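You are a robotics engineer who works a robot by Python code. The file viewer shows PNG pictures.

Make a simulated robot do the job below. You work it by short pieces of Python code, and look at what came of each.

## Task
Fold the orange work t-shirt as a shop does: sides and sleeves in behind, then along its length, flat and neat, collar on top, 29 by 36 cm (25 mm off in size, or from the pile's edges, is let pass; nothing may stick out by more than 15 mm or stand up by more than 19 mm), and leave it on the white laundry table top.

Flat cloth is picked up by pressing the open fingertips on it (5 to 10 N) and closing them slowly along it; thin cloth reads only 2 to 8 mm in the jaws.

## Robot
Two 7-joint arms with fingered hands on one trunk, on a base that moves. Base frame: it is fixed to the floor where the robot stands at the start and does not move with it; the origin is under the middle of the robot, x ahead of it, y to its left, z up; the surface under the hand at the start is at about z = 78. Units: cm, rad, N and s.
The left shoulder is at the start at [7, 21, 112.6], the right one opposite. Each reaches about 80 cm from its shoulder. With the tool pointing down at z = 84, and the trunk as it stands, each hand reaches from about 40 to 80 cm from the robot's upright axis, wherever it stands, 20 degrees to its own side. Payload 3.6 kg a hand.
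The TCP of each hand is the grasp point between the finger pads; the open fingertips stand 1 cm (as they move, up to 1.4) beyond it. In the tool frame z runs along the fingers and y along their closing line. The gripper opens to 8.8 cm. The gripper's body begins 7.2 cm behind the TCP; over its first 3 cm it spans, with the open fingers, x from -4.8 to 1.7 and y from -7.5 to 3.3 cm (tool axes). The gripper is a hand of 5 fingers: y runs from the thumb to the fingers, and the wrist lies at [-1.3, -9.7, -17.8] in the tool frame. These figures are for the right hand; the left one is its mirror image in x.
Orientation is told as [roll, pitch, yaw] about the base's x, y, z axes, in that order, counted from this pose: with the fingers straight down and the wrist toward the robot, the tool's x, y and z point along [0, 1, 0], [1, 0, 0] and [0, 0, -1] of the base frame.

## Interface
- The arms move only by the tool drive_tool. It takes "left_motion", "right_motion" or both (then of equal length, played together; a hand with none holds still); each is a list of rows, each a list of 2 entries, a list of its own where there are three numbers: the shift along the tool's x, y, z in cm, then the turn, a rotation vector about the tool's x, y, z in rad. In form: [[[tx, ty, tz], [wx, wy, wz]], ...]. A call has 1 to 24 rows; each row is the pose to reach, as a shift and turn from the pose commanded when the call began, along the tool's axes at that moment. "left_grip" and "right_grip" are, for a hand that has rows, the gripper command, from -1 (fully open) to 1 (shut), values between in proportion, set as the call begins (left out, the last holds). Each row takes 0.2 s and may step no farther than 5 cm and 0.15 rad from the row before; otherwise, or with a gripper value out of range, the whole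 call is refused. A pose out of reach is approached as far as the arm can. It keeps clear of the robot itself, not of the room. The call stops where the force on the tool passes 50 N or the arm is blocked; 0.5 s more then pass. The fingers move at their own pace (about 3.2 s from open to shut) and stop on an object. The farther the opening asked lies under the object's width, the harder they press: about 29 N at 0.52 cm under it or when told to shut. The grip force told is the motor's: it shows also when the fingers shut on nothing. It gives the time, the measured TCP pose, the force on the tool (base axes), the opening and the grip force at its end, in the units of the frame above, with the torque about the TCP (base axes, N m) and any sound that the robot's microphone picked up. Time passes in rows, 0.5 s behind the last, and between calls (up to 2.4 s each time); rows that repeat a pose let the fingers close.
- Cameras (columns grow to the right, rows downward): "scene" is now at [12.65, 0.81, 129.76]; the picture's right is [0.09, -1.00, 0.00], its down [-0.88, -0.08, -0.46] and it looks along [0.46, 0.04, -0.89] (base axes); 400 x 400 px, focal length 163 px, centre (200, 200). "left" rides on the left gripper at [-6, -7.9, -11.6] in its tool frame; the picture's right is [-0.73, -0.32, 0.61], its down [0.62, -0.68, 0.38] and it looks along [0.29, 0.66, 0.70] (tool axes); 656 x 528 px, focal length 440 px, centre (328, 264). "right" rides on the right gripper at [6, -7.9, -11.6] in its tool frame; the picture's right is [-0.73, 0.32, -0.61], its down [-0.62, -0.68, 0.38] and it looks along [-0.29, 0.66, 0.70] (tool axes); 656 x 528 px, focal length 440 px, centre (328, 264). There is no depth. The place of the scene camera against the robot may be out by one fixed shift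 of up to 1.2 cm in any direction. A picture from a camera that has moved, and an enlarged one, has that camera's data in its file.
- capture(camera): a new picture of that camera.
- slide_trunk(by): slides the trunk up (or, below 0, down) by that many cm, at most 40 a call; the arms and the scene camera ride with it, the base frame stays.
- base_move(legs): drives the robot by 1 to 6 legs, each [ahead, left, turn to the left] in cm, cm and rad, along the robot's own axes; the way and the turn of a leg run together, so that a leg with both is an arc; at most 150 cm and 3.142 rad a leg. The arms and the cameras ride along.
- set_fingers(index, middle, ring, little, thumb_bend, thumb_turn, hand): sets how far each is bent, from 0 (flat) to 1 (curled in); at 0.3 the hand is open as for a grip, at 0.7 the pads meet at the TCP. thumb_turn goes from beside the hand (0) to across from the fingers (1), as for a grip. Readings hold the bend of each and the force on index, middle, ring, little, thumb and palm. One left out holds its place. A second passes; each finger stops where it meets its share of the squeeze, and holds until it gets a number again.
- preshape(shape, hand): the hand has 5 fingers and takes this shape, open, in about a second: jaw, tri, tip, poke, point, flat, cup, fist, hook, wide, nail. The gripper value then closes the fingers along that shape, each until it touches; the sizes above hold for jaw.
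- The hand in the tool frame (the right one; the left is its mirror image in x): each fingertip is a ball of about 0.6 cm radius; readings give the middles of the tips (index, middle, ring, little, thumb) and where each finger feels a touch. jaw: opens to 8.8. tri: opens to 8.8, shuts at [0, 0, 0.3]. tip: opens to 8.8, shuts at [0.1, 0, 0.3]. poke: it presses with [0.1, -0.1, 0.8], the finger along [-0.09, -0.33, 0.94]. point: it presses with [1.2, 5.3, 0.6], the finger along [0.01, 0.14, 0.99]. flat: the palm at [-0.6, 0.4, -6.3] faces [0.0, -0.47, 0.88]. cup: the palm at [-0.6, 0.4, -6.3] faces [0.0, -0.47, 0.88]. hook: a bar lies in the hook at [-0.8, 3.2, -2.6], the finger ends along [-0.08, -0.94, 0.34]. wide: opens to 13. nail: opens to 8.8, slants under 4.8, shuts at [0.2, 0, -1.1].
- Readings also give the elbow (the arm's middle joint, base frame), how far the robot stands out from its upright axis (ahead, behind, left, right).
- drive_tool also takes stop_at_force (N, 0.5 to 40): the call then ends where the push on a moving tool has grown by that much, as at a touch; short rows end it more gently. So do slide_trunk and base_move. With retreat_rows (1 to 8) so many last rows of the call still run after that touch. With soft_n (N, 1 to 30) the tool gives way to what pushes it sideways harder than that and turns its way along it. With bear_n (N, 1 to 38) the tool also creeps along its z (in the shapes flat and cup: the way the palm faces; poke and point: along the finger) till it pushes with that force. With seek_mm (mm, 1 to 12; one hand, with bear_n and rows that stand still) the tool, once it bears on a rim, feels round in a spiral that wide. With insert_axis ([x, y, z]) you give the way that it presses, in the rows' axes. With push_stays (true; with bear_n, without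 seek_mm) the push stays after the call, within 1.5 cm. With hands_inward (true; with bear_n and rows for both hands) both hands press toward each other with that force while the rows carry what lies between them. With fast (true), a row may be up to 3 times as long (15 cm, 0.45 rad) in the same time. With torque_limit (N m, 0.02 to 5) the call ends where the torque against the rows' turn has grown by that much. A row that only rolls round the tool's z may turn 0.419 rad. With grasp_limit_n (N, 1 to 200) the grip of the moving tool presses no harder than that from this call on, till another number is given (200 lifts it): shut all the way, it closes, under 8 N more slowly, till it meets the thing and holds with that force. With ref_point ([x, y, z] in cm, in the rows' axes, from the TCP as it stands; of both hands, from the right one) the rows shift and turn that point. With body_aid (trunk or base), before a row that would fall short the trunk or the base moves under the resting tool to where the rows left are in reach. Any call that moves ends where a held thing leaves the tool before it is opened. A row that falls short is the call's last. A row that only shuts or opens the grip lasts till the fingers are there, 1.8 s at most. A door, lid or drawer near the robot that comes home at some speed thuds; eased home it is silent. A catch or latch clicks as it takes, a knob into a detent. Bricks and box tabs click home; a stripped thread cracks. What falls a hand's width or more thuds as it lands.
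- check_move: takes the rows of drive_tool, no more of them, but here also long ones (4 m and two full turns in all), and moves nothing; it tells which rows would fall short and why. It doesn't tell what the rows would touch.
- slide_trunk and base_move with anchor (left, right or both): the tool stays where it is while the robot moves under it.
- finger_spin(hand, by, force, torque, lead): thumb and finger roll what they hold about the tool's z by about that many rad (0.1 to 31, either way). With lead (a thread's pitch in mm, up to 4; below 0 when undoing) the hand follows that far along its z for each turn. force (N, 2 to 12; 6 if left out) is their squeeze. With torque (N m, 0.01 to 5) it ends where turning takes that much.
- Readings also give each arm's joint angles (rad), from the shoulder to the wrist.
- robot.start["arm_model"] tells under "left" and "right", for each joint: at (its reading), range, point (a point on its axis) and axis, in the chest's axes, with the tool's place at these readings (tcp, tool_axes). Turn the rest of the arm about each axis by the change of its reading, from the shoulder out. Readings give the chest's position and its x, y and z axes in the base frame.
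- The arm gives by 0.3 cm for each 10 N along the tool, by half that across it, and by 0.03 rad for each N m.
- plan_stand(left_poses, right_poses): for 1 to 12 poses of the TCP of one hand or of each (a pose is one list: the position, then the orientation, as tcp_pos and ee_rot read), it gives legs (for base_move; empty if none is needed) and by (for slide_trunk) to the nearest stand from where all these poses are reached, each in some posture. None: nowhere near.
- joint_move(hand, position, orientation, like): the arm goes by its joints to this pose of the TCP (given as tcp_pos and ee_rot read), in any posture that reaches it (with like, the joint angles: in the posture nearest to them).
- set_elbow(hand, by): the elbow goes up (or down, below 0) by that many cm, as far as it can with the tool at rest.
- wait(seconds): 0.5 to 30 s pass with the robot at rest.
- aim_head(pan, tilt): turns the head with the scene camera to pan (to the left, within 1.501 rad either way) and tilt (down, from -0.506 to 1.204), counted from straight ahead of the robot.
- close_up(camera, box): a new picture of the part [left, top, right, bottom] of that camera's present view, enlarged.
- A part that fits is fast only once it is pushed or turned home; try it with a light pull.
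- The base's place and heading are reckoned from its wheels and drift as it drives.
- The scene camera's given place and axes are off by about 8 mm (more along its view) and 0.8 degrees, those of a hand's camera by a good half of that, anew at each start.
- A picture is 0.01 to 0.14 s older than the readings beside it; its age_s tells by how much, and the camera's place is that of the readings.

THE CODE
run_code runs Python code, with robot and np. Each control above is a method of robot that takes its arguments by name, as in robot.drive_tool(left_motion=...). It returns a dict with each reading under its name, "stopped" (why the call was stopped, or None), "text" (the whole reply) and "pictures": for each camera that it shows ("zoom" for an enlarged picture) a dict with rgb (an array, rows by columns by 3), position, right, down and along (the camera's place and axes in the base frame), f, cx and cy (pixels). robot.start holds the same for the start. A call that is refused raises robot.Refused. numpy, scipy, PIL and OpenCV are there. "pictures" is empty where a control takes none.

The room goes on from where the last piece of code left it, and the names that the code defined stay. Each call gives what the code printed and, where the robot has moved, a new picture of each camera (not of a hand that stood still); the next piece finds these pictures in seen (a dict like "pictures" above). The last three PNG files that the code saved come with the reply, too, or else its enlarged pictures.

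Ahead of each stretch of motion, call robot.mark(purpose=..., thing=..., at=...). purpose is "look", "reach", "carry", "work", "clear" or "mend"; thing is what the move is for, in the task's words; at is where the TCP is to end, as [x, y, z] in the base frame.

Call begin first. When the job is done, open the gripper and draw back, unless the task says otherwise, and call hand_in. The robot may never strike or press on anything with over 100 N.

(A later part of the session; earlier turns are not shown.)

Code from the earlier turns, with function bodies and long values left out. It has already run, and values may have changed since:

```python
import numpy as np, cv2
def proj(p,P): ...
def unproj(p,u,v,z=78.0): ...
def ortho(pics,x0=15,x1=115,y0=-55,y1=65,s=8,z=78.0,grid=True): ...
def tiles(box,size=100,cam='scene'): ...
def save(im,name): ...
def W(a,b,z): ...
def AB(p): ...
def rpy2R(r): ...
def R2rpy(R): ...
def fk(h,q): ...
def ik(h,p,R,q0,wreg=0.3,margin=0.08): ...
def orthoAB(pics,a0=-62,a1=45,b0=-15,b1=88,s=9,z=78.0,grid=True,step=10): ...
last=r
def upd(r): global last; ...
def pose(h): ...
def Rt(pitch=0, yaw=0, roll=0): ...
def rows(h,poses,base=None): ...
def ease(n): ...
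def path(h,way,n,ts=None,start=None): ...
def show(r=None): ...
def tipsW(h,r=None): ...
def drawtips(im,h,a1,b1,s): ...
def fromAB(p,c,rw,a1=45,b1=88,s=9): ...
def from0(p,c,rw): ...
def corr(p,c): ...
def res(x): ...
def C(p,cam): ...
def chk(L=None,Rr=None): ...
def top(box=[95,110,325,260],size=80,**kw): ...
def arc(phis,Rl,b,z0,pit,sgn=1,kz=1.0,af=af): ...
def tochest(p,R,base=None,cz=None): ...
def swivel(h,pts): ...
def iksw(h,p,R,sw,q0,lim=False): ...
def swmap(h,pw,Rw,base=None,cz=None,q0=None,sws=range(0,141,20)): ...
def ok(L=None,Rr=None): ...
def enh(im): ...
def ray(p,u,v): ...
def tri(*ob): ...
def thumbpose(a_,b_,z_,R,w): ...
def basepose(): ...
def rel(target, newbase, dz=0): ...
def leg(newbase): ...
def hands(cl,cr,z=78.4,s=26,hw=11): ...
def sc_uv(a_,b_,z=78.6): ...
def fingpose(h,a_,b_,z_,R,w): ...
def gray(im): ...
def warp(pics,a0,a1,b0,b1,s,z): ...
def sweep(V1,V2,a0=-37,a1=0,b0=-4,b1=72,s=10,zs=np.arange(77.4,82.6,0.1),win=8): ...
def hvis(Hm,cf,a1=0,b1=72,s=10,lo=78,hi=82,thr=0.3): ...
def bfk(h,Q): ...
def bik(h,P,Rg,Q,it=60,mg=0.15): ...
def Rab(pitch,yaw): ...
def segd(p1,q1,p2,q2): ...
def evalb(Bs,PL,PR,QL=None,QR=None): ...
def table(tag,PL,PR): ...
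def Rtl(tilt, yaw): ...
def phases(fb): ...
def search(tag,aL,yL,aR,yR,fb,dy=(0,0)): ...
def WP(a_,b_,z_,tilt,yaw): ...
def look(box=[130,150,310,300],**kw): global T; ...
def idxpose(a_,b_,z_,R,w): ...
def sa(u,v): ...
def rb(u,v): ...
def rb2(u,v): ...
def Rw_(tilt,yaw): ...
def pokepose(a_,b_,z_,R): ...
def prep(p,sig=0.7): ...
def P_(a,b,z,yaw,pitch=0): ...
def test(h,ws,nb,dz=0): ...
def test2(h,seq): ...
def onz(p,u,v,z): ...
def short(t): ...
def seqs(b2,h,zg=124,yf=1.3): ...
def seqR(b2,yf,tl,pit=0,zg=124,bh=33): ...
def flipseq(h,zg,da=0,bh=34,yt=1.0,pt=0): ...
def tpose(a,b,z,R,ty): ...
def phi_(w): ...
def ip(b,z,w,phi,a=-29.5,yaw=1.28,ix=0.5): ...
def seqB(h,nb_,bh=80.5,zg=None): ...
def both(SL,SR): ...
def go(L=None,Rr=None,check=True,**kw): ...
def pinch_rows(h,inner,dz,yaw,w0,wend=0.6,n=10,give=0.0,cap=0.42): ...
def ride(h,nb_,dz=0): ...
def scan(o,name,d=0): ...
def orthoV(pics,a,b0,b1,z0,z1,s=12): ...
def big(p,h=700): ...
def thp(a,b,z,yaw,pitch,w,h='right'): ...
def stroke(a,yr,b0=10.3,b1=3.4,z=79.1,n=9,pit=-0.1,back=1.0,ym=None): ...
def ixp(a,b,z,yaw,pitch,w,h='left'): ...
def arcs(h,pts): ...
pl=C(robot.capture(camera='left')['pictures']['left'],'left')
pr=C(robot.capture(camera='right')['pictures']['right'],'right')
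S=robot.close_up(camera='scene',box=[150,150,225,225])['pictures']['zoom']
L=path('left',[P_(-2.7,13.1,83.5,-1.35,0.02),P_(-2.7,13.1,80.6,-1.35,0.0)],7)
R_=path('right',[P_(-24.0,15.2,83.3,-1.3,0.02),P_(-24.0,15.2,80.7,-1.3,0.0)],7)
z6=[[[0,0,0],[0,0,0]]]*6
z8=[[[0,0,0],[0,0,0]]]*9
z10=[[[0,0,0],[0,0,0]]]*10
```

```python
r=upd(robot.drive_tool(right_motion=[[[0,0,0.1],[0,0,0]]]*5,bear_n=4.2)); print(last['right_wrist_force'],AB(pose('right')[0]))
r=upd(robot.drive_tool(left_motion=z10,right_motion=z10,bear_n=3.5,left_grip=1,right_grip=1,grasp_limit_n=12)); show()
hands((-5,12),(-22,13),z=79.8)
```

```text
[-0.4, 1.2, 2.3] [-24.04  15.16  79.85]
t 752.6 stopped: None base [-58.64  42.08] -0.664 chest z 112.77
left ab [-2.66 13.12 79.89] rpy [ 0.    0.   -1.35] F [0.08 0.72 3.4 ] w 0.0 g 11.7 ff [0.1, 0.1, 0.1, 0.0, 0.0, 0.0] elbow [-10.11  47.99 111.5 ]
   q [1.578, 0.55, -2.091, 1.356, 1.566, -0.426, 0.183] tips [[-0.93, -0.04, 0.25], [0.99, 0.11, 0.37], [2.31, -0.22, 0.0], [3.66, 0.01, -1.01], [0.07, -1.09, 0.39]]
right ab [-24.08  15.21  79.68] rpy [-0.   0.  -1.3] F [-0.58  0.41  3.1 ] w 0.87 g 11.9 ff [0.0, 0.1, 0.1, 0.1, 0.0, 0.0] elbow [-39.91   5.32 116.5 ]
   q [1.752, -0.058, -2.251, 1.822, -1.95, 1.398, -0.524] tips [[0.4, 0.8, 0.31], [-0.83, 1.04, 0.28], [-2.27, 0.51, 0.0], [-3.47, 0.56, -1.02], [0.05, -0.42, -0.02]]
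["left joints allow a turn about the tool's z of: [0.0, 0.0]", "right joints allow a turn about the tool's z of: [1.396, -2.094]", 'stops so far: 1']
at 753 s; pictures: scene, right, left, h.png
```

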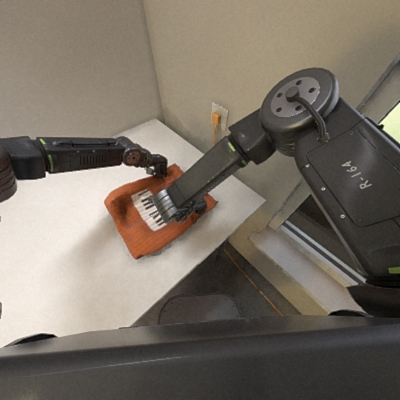

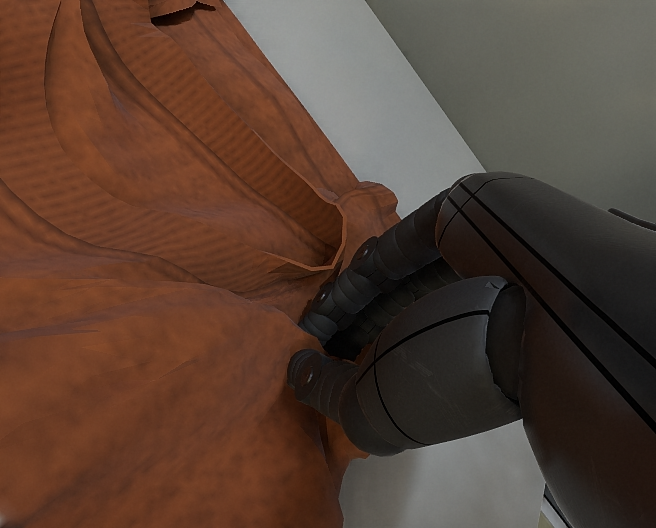

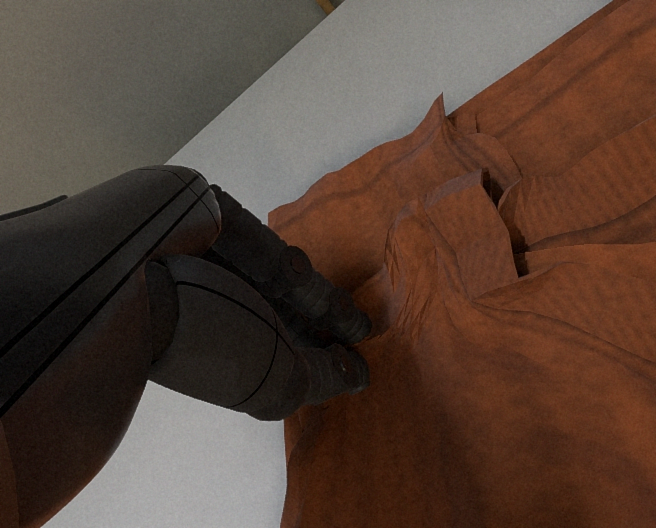

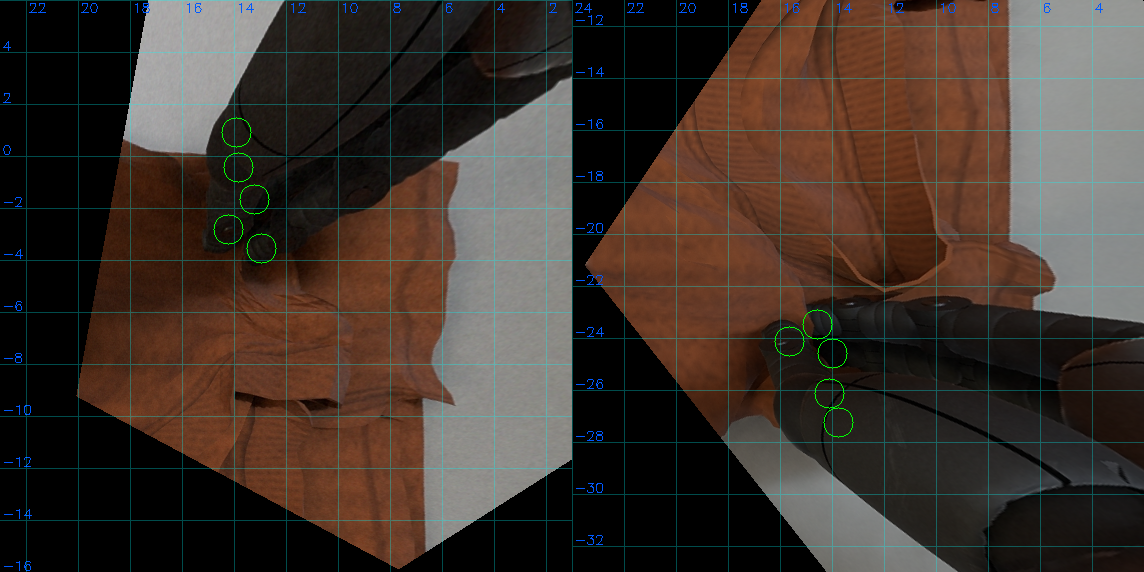

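```python
robot.mark(purpose='work',thing='orange t-shirt, draw the front over the hem',at=[float(x) for x in W(-24.1,15.2,84)])
L=path('left',[P_(-2.6,13.1,84.2,-1.35,0.05)],5)
R_=path('right',[P_(-24.1,15.2,84,-1.3,0.05)],5)
r=go(L,R_); show()
hands((-5,12),(-22,13),z=79.0)
S=robot.close_up(camera='scene',box=[150,150,230,230])['pictures']['zoom']
save(cv2.resize(enh(S['rgb']),None,fx=2,fy=2,interpolation=cv2.INTER_CUBIC),'a.png')
```

```text
['every row is in reach']
t 754.2 stopped: None base [-58.64  42.08] -0.664 chest z 112.76
left ab [-2.62 13.14 84.1 ] rpy [-0.    0.05 -1.35] F [-0.15  0.28 -1.2 ] w 0.0 g 11.7 ff [0.1, 0.1, 0.0, 0.0, 0.0, 0.0] elbow [-10.08  48.4  113.9 ]
   q [1.663, 0.564, -2.063, 1.391, 1.641, -0.555, 0.159] tips [[-0.5, -0.1, 0.19], [1.15, 0.11, 0.43], [2.31, -0.22, 0.0], [3.66, 0.01, -1.01], [0.25, -0.91, 0.3]]
right ab [-24.09  15.18  83.81] rpy [ 0.    0.05 -1.3 ] F [-1.3   0.49  0.2 ] w 0.6 g 11.8 ff [0.0, 0.1, 0.0, 0.1, 0.0, 0.0] elbow [-41.09   5.11 121.  ]
   q [1.899, -0.028, -2.229, 1.892, -1.827, 1.332, -0.56] tips [[0.5, 0.77, 0.37], [-0.89, 0.85, 0.23], [-2.31, 0.45, -0.02], [-3.43, 0.46, -0.94], [0.17, -0.42, 0.08]]
["left joints allow a turn about the tool's z of: [1.047, 0.0]", "right joints allow a turn about the tool's z of: [1.396, -2.094]", 'stops so far: 1']
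at 755 s; pictures: scene, right, left, h.png, a.png
```

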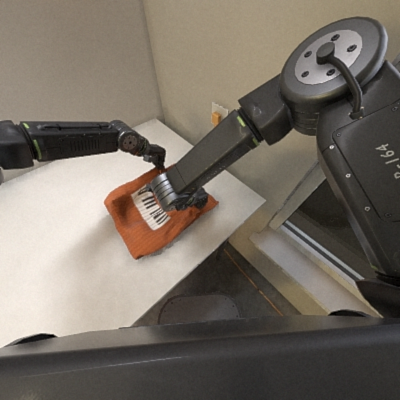

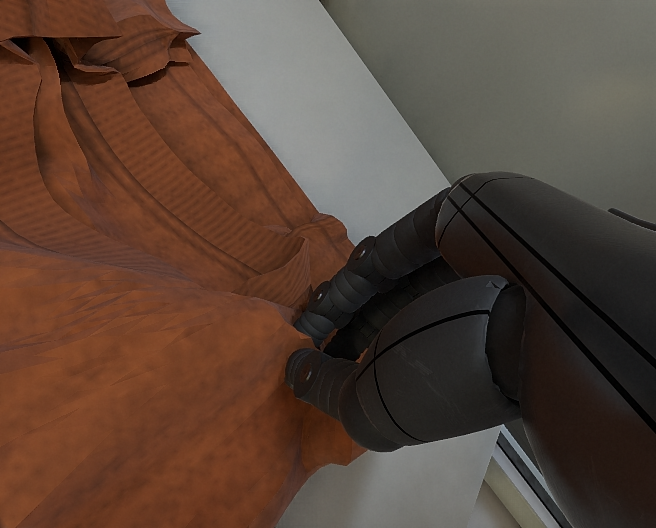

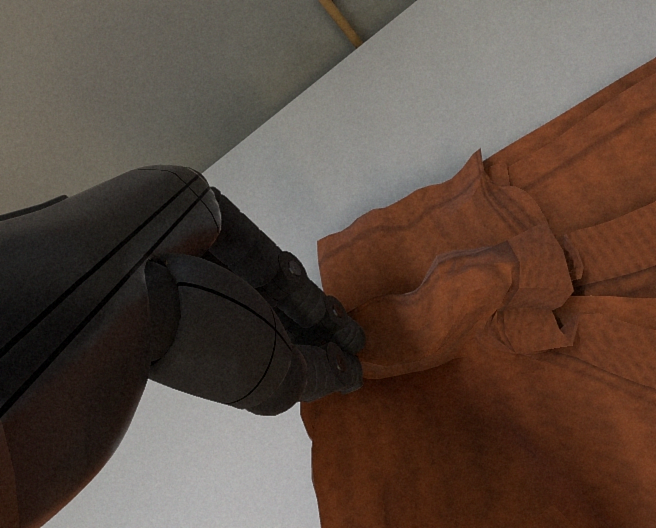

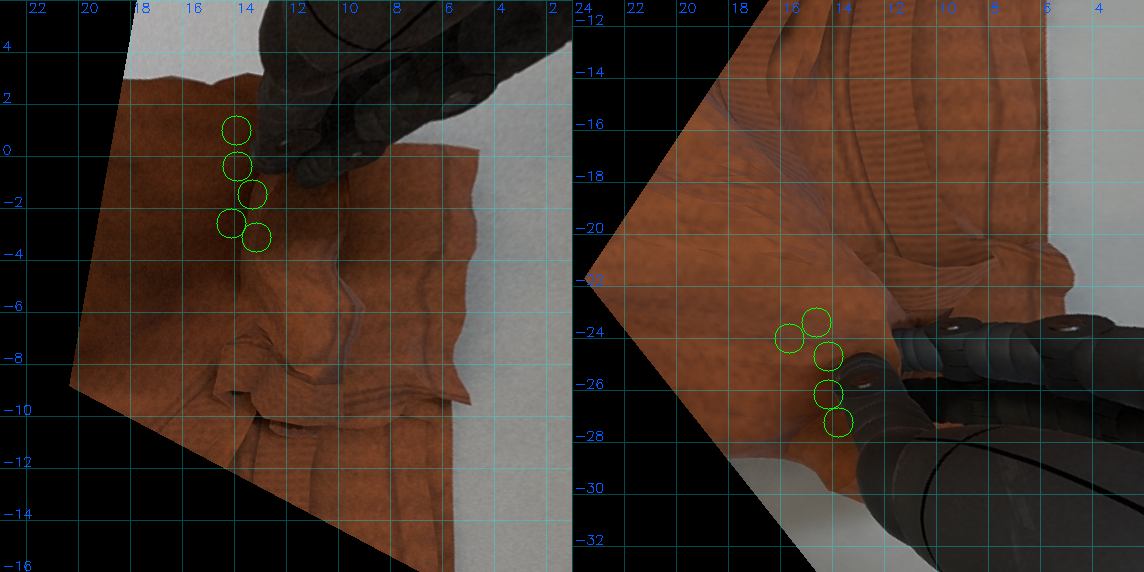

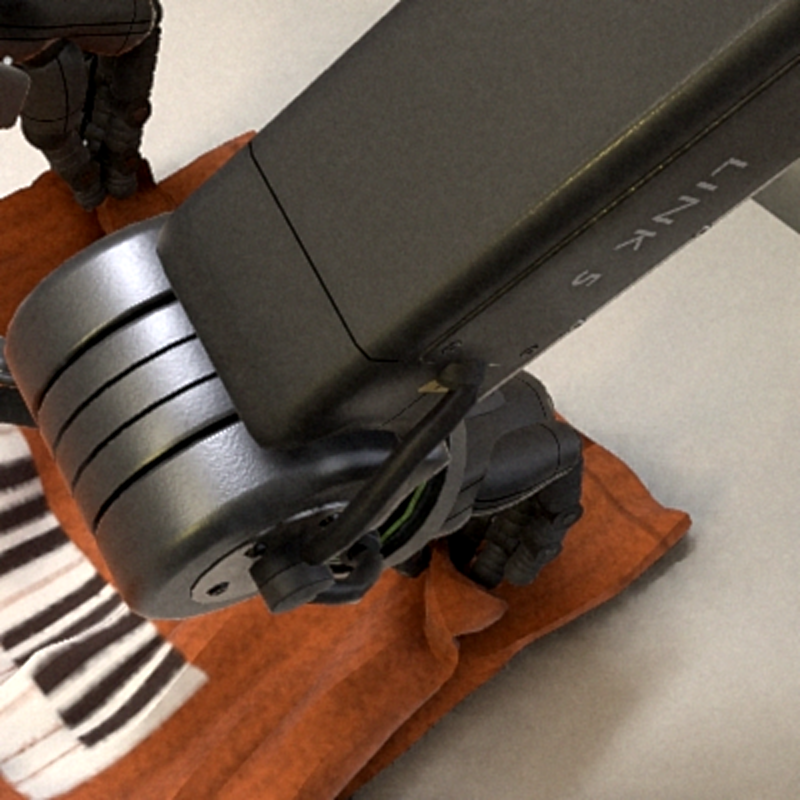

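```python
robot.mark(purpose='work',thing='orange t-shirt, draw the front over the hem',at=[float(x) for x in W(-24.5,11.3,87.5)])
L=path('left',[P_(-2.3,12.6,86.5,-1.35,0.1),P_(-2.1,10.6,87.5,-1.35,0.15)],10)
R_=path('right',[P_(-24.3,14.2,86.5,-1.27,0.2),P_(-24.5,11.3,87.5,-1.2,0.35)],10)
r=go(L,R_); show()
look(box=[100,150,240,280],a0=-36,a1=8,b0=-2,b1=48,s=16,z=80.3)
S=robot.close_up(camera='scene',box=[100,150,225,275])['pictures']['zoom']
save(cv2.resize(enh(S['rgb']),None,fx=2,fy=2,interpolation=cv2.INTER_CUBIC),'a.png')
hands((-5,10),(-22,10),z=78.8)
```

```text
['every row is in reach']
t 757.1 stopped: None base [-58.64  42.08] -0.664 chest z 112.76
left ab [-2.17 10.48 87.49] rpy [ 0.    0.15 -1.35] F [ 0.2   0.03 -1.  ] w 0.0 g 11.9 ff [0.0, 0.1, 0.0, 0.1, 0.1, 0.0] elbow [-11.07  44.59 114.7 ]
   q [1.679, 0.44, -1.979, 1.203, 1.784, -0.777, 0.028] tips [[-0.5, -0.1, 0.19], [1.15, 0.11, 0.43], [2.31, -0.22, 0.0], [3.66, 0.01, -1.01], [0.25, -0.91, 0.3]]
right ab [-24.49  11.29  87.52] rpy [-0.    0.35 -1.2 ] F [-1.71  1.74  0.2 ] w 0.52 g 11.9 ff [0.1, 0.0, 0.0, 0.0, 0.1, 0.0] elbow [-47.36  -1.7  121.9 ]
   q [1.93, 0.281, -2.143, 1.873, -1.642, 1.175, -1.037] tips [[0.5, 0.77, 0.37], [-0.93, 0.78, 0.33], [-2.39, 0.26, -0.04], [-3.43, 0.46, -0.94], [0.17, -0.42, 0.08]]
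["left joints allow a turn about the tool's z of: [0.698, -1.745]", "right joints allow a turn about the tool's z of: [1.047, -1.222]", 'stops so far: 1']
at 758 s; pictures: scene, right, left, o.png, a.png, h.png
```

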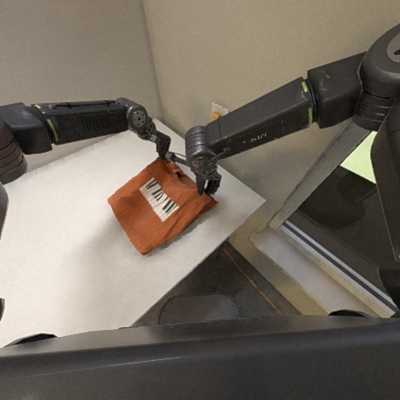

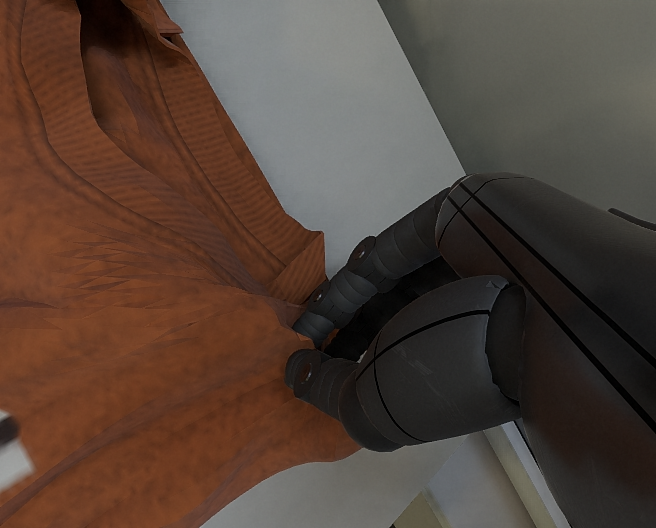

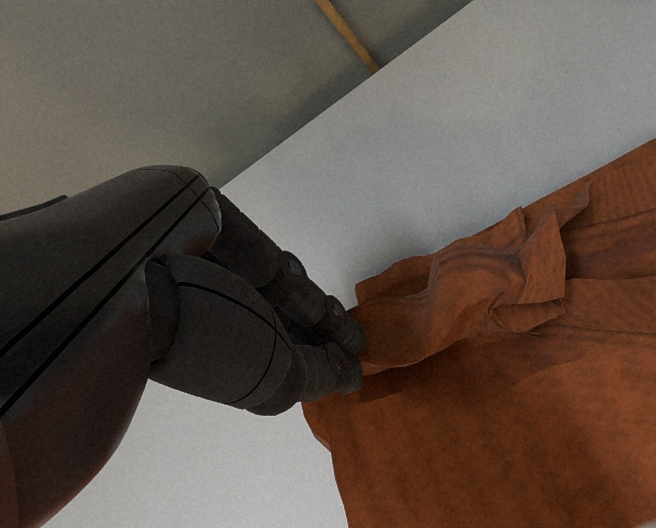

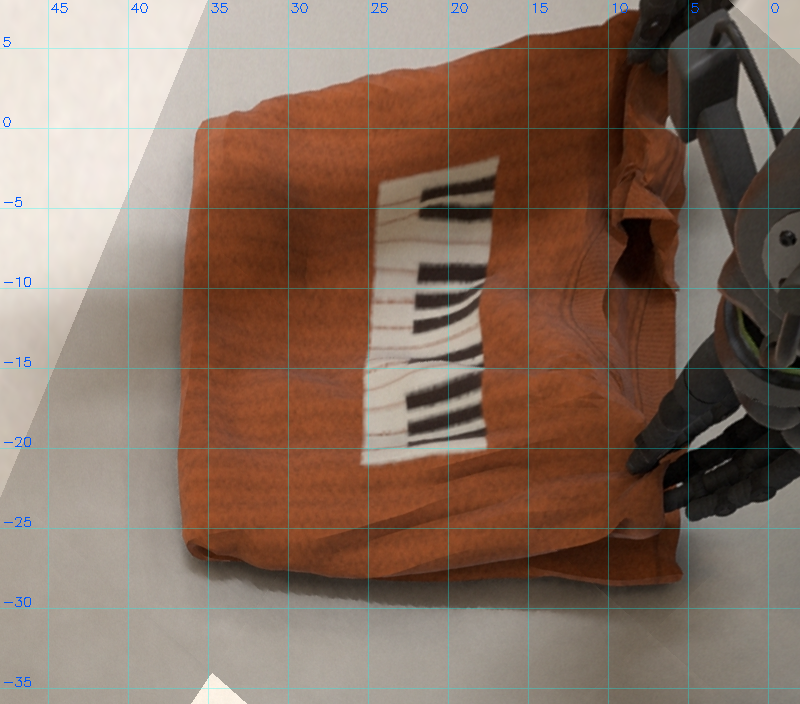

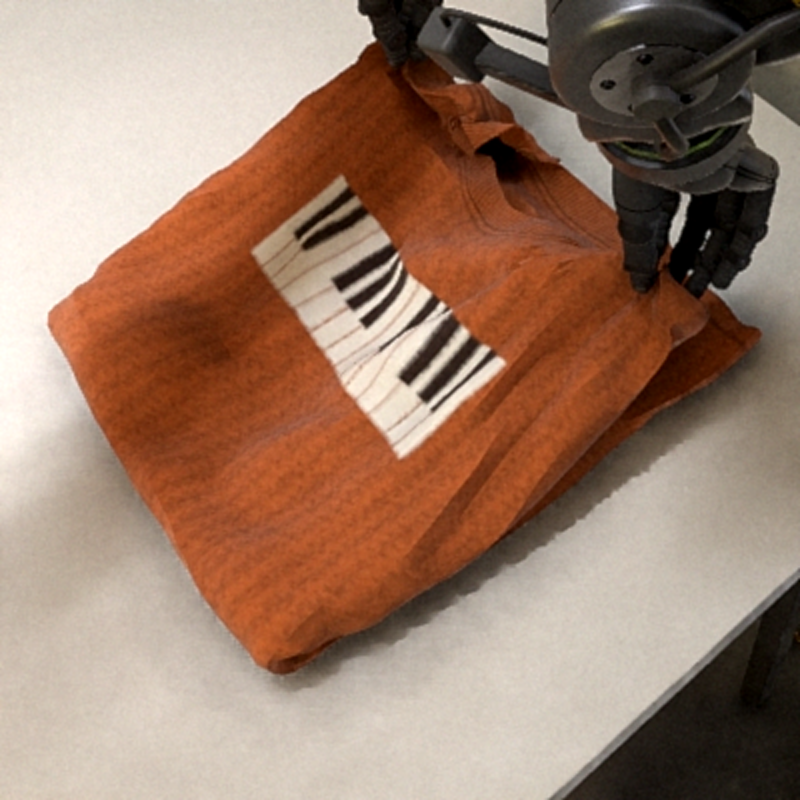

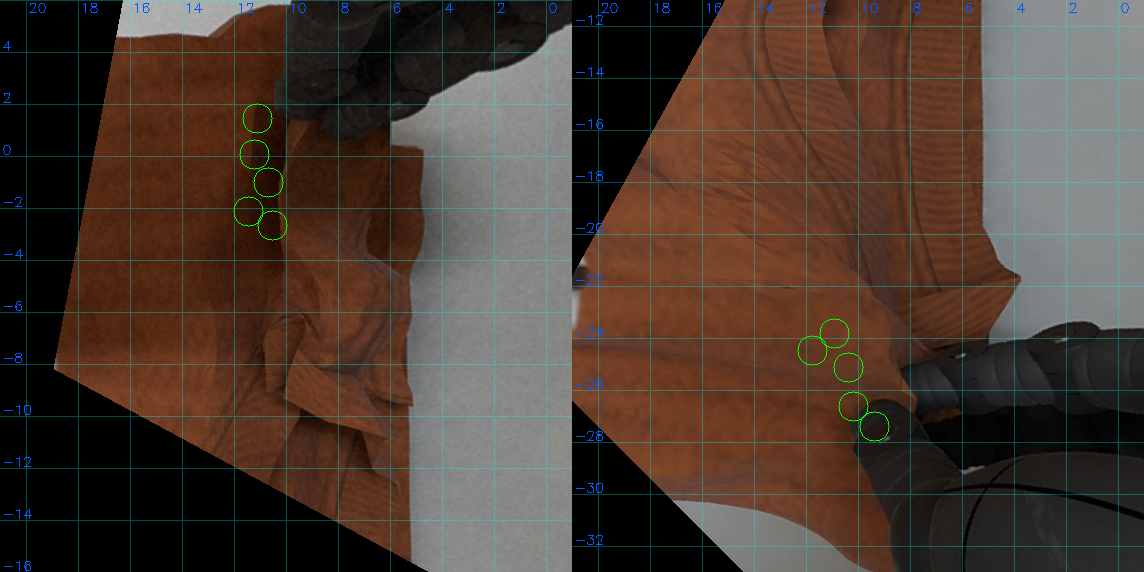

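```python
robot.mark(purpose='work',thing='orange t-shirt, draw the front over the hem',at=[float(x) for x in W(-24.8,6.6,86.5)])
L=path('left',[P_(-2.0,7.3,86.5,-1.35,0.1)],9)
R_=path('right',[P_(-24.8,6.6,86.5,-1.2,0.28)],9)
r=go(L,R_); show()
look(box=[100,150,240,280],a0=-36,a1=8,b0=-6,b1=44,s=16,z=80.3)
S=robot.close_up(camera='scene',box=[105,145,235,275])['pictures']['zoom']
save(cv2.resize(enh(S['rgb']),None,fx=2,fy=2,interpolation=cv2.INTER_CUBIC),'a.png')
```

```text
['every row is in reach']
t 760.4 stopped: None base [-58.64  42.08] -0.664 chest z 112.76
left ab [-1.94  7.31 86.47] rpy [ 0.    0.1  -1.35] F [ 0.15  0.33 -0.9 ] w 0.0 g 12.1 ff [0.0, 0.0, 0.0, 0.0, 0.0, 0.1] elbow [-11.87  42.12 113.1 ]
   q [1.618, 0.356, -1.943, 1.073, 1.784, -0.738, -0.005] tips [[-0.5, -0.1, 0.19], [1.15, 0.11, 0.43], [2.31, -0.22, 0.0], [3.66, 0.01, -1.01], [0.25, -0.91, 0.3]]
right ab [-24.85   6.62  86.49] rpy [-0.    0.28 -1.2 ] F [-1.45  1.99  0.1 ] w 0.52 g 12.3 ff [0.0, 0.0, 0.0, 0.1, 0.0, 0.0] elbow [-49.05  -3.1  121.5 ]
   q [1.927, 0.347, -2.204, 1.866, -1.735, 1.152, -1.075] tips [[0.5, 0.77, 0.37], [-0.93, 0.78, 0.33], [-2.39, 0.26, -0.04], [-3.43, 0.46, -0.94], [0.17, -0.42, 0.08]]
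["left joints allow a turn about the tool's z of: [0.524, -1.745]", "right joints allow a turn about the tool's z of: [1.047, -1.047]", 'stops so far: 1']
at 761 s; pictures: scene, right, left, o.png, a.png
```

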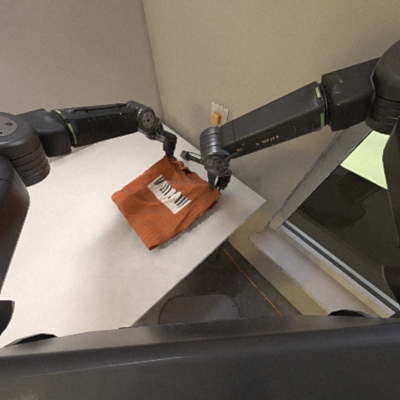

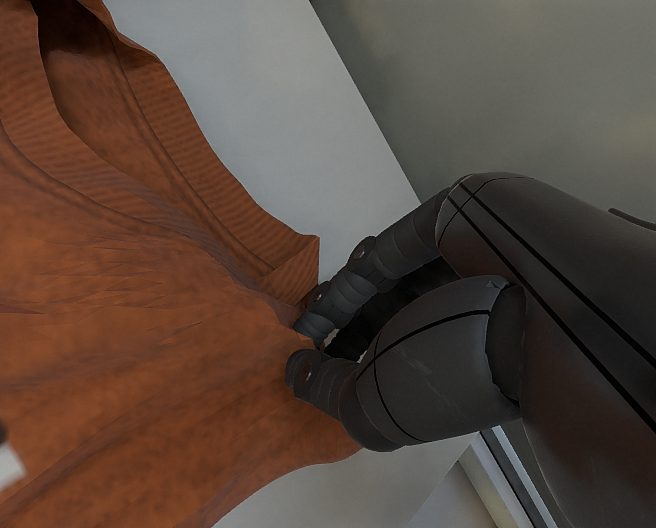

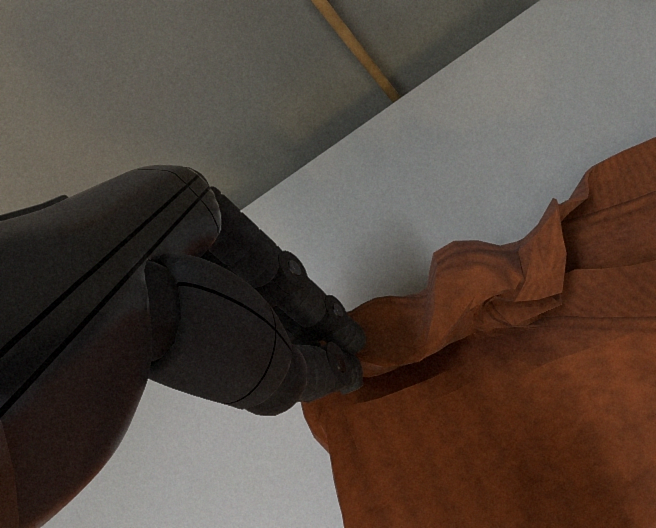

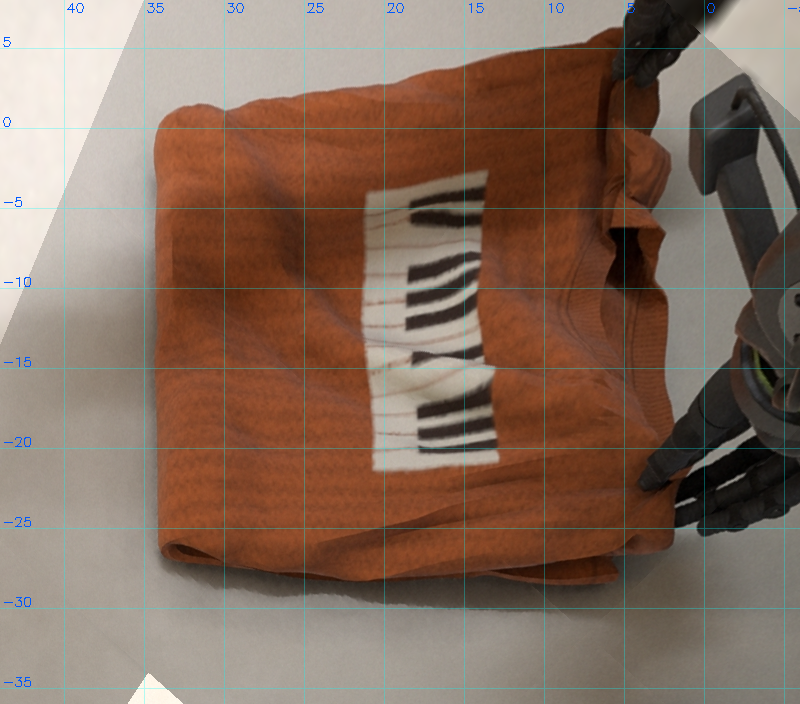

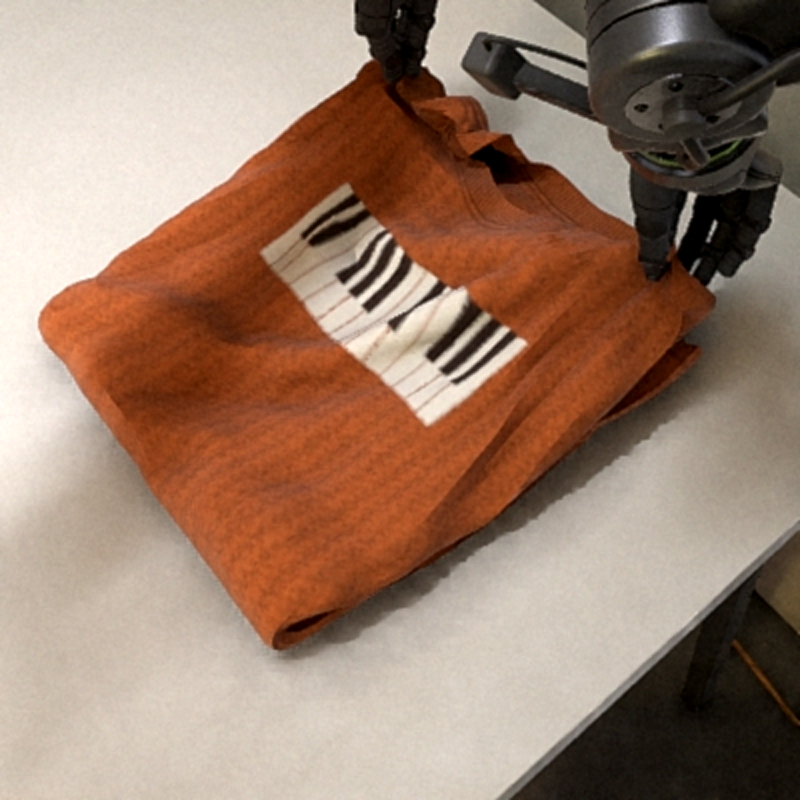

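```python
robot.mark(purpose='work',thing='orange t-shirt, lay the shoulders down',at=[float(x) for x in W(-24.9,6.2,80.6)])
L=path('left',[P_(-1.8,6.8,83.5,-1.35,0.02),P_(-1.7,6.8,80.7,-1.35,0.02)],9)
R_=path('right',[P_(-24.9,6.1,83.5,-1.28,0.08),P_(-24.9,6.2,80.6,-1.3,0.03)],9)
r=go(L,R_); show()
look(box=[100,150,240,280],a0=-36,a1=8,b0=-6,b1=44,s=16,z=80.3)
hands((-5,6),(-22,6),z=79.3)
S=robot.close_up(camera='scene',box=[105,145,235,275])['pictures']['zoom']
save(cv2.resize(enh(S['rgb']),None,fx=2,fy=2,interpolation=cv2.INTER_CUBIC),'a.png')
```

```text
['every row is in reach']
t 763.3 stopped: None base [-58.64  42.08] -0.664 chest z 112.68
left ab [-1.76  6.81 80.72] rpy [ 0.    0.01 -1.35] F [0.49 0.08 0.1 ] w 0.0 g 12.1 ff [0.1, 0.1, 0.0, 0.0, 0.0, 0.0] elbow [-12.07  42.09 109.6 ]
   q [1.503, 0.353, -1.965, 1.042, 1.744, -0.546, -0.023] tips [[-0.5, -0.1, 0.19], [1.15, 0.11, 0.43], [2.31, -0.22, 0.0], [3.66, 0.01, -1.01], [0.25, -0.91, 0.3]]
right ab [-24.83   6.21  80.61] rpy [ 0.    0.03 -1.3 ] F [-0.67  1.    1.4 ] w 0.51 g 12.2 ff [0.0, 0.0, 0.0, 0.0, 0.0, 0.0] elbow [-44.48  -0.11 118.6 ]
   q [1.829, 0.169, -2.334, 1.864, -2.011, 1.253, -0.67] tips [[0.5, 0.77, 0.37], [-0.93, 0.78, 0.33], [-2.39, 0.26, -0.04], [-3.43, 0.46, -0.94], [0.17, -0.42, 0.08]]
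["left joints allow a turn about the tool's z of: [0.524, 0.0]", "right joints allow a turn about the tool's z of: [1.222, -1.571]", 'stops so far: 1']
at 763 s; pictures: scene, right, left, o.png, h.png, a.png
```

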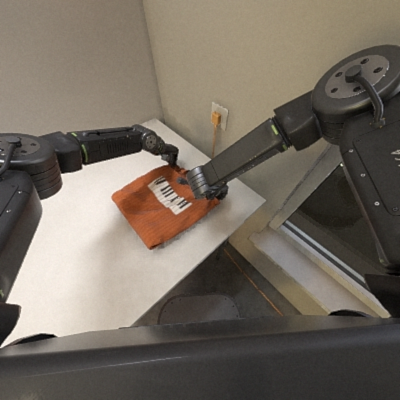

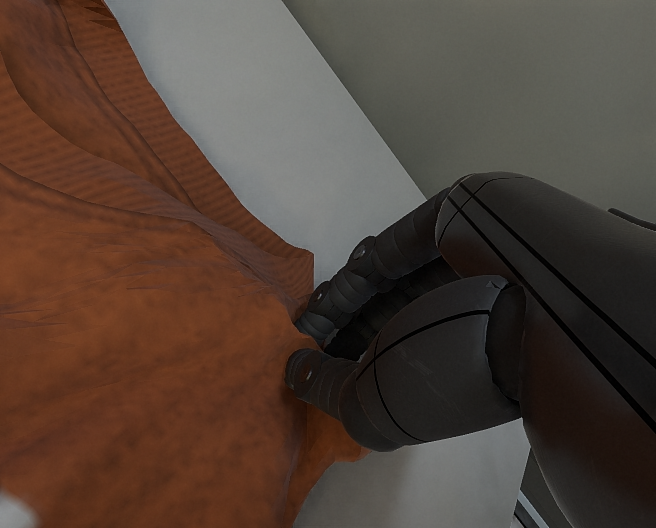

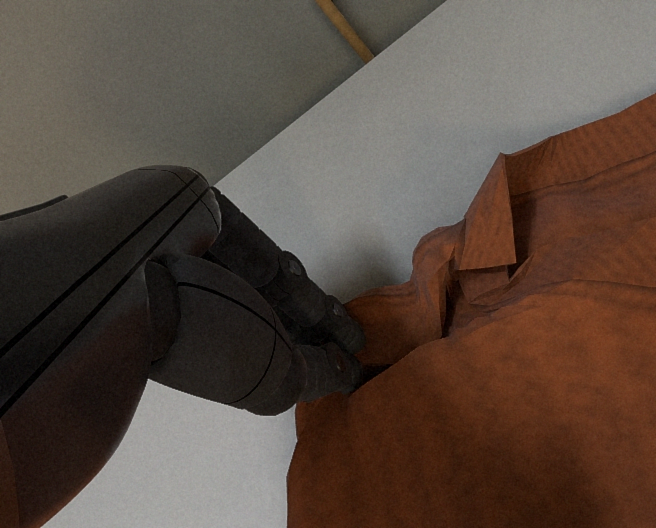

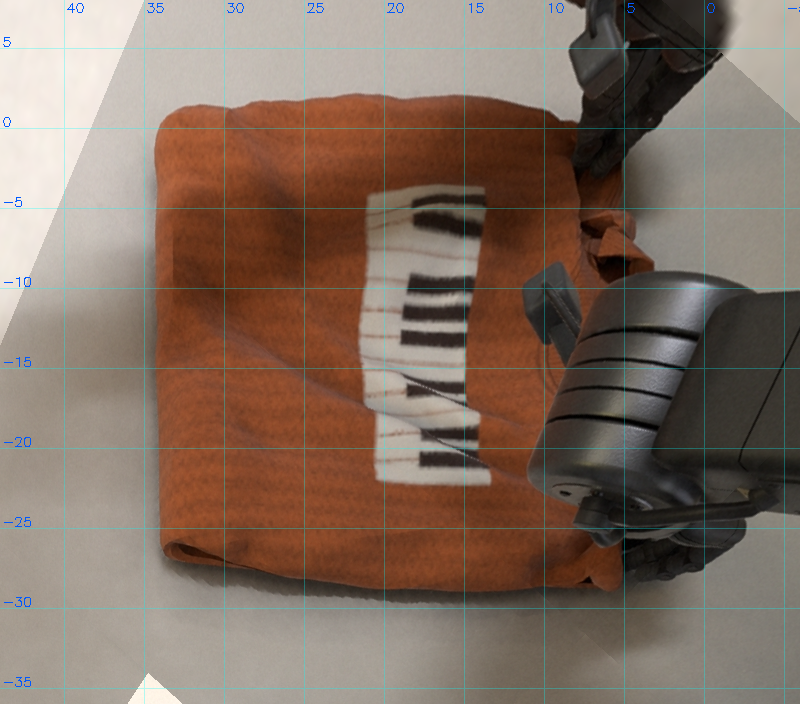

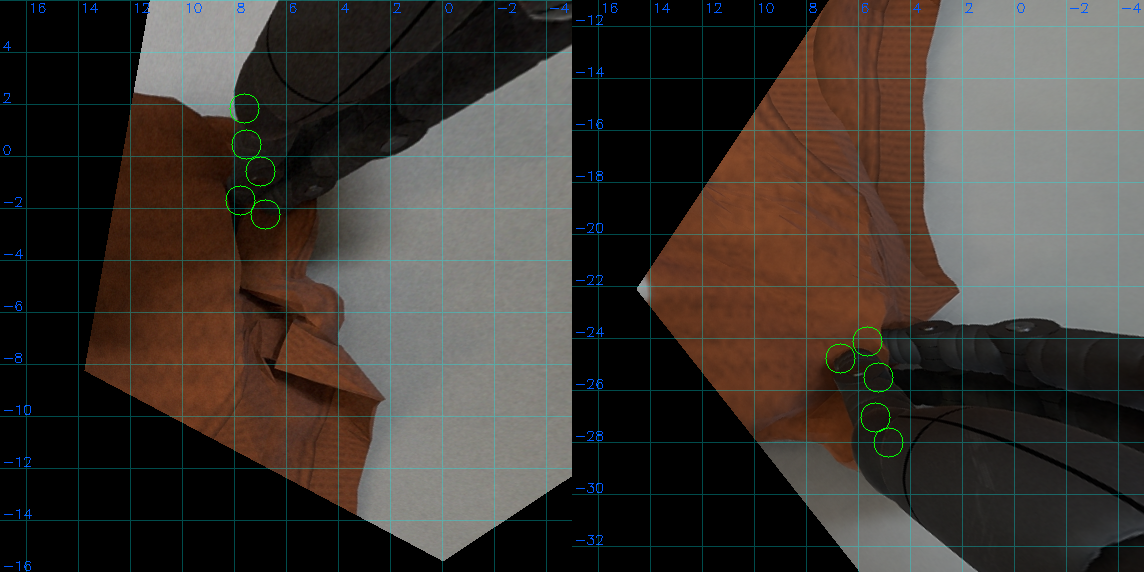

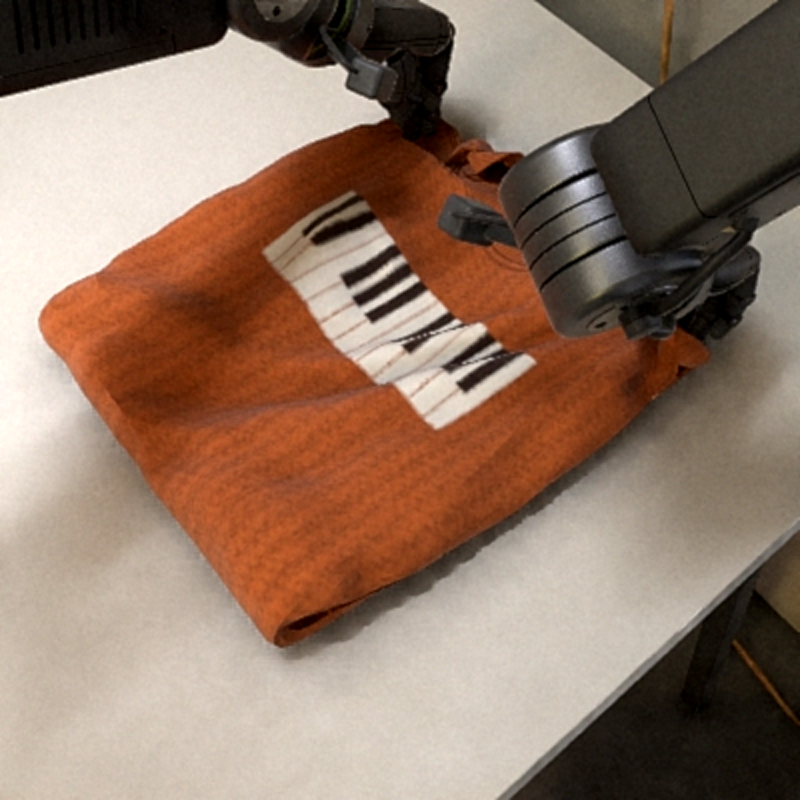

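```python
robot.mark(purpose='work',thing='orange t-shirt, draw the front over the hem',at=[float(x) for x in W(-24.0,3.7,86)])
L=path('left',[P_(-1.2,6.6,84,-1.35,0.02),P_(-0.9,5.4,85.8,-1.35,0.02),P_(-0.8,3.8,86,-1.35,0.02)],11)
R_=path('right',[P_(-24.4,6.2,84,-1.28,0.12),P_(-24.1,5.2,85.8,-1.22,0.25),P_(-24.0,3.7,86,-1.2,0.28)],11)
r=go(L,R_); show()
look(box=[100,150,240,280],a0=-36,a1=8,b0=-8,b1=42,s=16,z=80.3)
S=robot.close_up(camera='scene',box=[108,145,238,275])['pictures']['zoom']
save(cv2.resize(enh(S['rgb']),None,fx=2,fy=2,interpolation=cv2.INTER_CUBIC),'a.png')
```

```text
['every row is in reach']
t 766.3 stopped: None base [-58.64  42.08] -0.664 chest z 112.8
left ab [-0.77  3.8  85.94] rpy [-0.01  0.02 -1.35] F [ 0.2   1.25 -0.6 ] w 0.0 g 11.7 ff [0.1, 0.0, 0.1, 0.0, 0.0, 0.0] elbow [-13.25  39.46 111.1 ]
   q [1.545, 0.26, -1.883, 0.874, 1.847, -0.689, -0.14] tips [[-0.5, -0.1, 0.19], [1.15, 0.11, 0.43], [2.31, -0.22, 0.0], [3.66, 0.01, -1.01], [0.25, -0.91, 0.3]]
right ab [-24.08   3.62  85.99] rpy [-0.    0.28 -1.2 ] F [-1.56  2.07  0.2 ] w 0.53 g 11.7 ff [0.1, 0.0, 0.0, 0.1, 0.1, 0.0] elbow [-49.56  -3.69 121.  ]
   q [1.913, 0.375, -2.231, 1.792, -1.738, 1.117, -1.164] tips [[0.5, 0.77, 0.37], [-0.8, 0.79, 0.31], [-2.39, 0.26, -0.04], [-3.43, 0.46, -0.94], [0.17, -0.42, 0.08]]
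["left joints allow a turn about the tool's z of: [0.349, -1.571]", "right joints allow a turn about the tool's z of: [1.047, -1.047]", 'stops so far: 1']
at 767 s; pictures: scene, right, left, o.png, a.png
```

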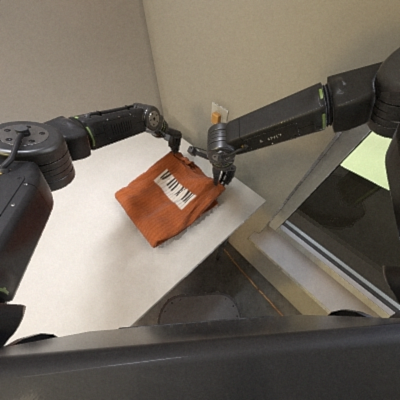

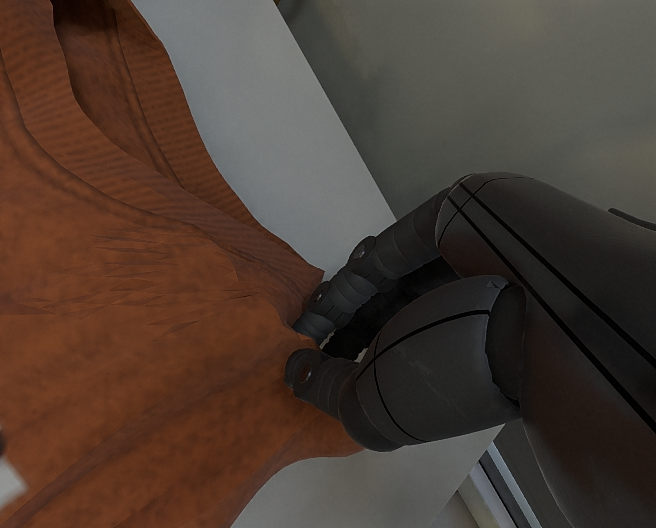

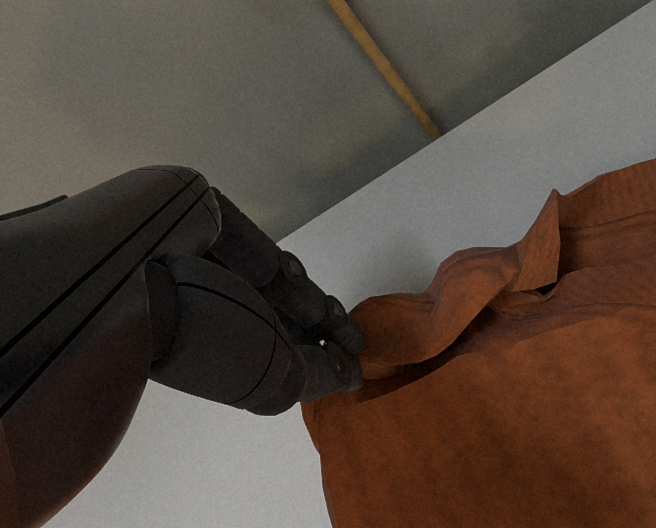

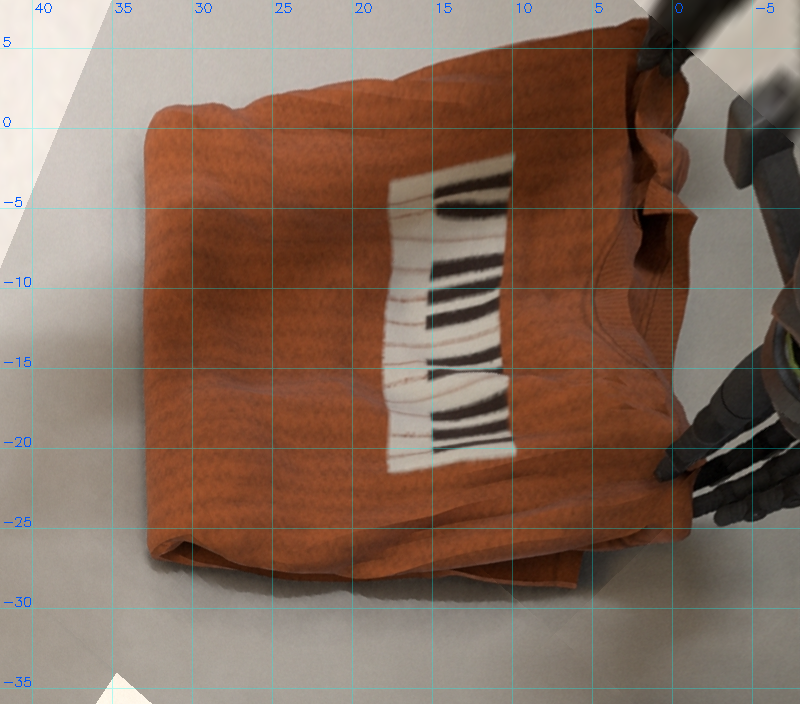

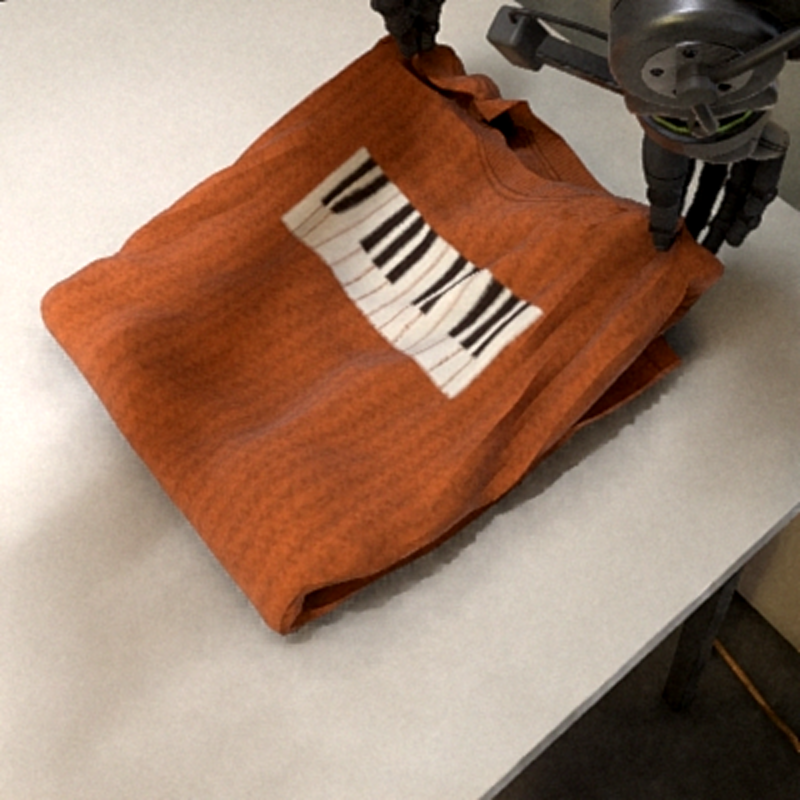

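```python
robot.mark(purpose='work',thing='orange t-shirt, lay the shoulders down',at=[float(x) for x in W(-24.2,3.4,80.3)])
L=path('left',[P_(-0.8,3.1,83.2,-1.35,0.0),P_(-0.9,2.9,80.4,-1.35,0.0)],9)
R_=path('right',[P_(-24.1,3.3,83.2,-1.28,0.08),P_(-24.2,3.4,80.3,-1.3,0.03)],9)
r=go(L,R_); show()
look(box=[100,150,240,280],a0=-36,a1=8,b0=-8,b1=42,s=16,z=80.3)
hands((-5,3),(-22,3),z=79.0)
S=robot.close_up(camera='scene',box=[108,145,238,275])['pictures']['zoom']
save(cv2.resize(enh(S['rgb']),None,fx=2,fy=2,interpolation=cv2.INTER_CUBIC),'a.png')
```

```text
['every row is in reach']
t 769.0 stopped: None base [-58.64  42.08] -0.664 chest z 112.71
left ab [-0.87  2.89 80.47] rpy [ 0.    0.   -1.36] F [ 0.03  0.41 -0.1 ] w 0.0 g 11.4 ff [0.0, 0.1, 0.1, 0.0, 0.0, 0.0] elbow [-14.8   37.78 107.1 ]
   q [1.408, 0.187, -1.829, 0.719, 1.843, -0.625, -0.258] tips [[-0.5, -0.1, 0.19], [1.15, 0.11, 0.43], [2.31, -0.22, 0.0], [3.66, 0.01, -1.01], [0.25, -0.91, 0.3]]
right ab [-24.17   3.45  80.28] rpy [ 0.    0.04 -1.31] F [-0.84  0.77  0.5 ] w 0.53 g 12.1 ff [0.0, 0.0, 0.1, 0.0, 0.1, 0.0] elbow [-45.6   -1.31 117.9 ]
   q [1.806, 0.223, -2.334, 1.805, -2.033, 1.225, -0.749] tips [[0.5, 0.77, 0.37], [-0.8, 0.79, 0.31], [-2.39, 0.26, -0.04], [-3.43, 0.46, -0.94], [0.17, -0.42, 0.08]]
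["left joints allow a turn about the tool's z of: [0.175, 0.0]", "right joints allow a turn about the tool's z of: [1.222, -1.396]", 'stops so far: 1']
at 770 s; pictures: scene, right, left, o.png, h.png, a.png
```

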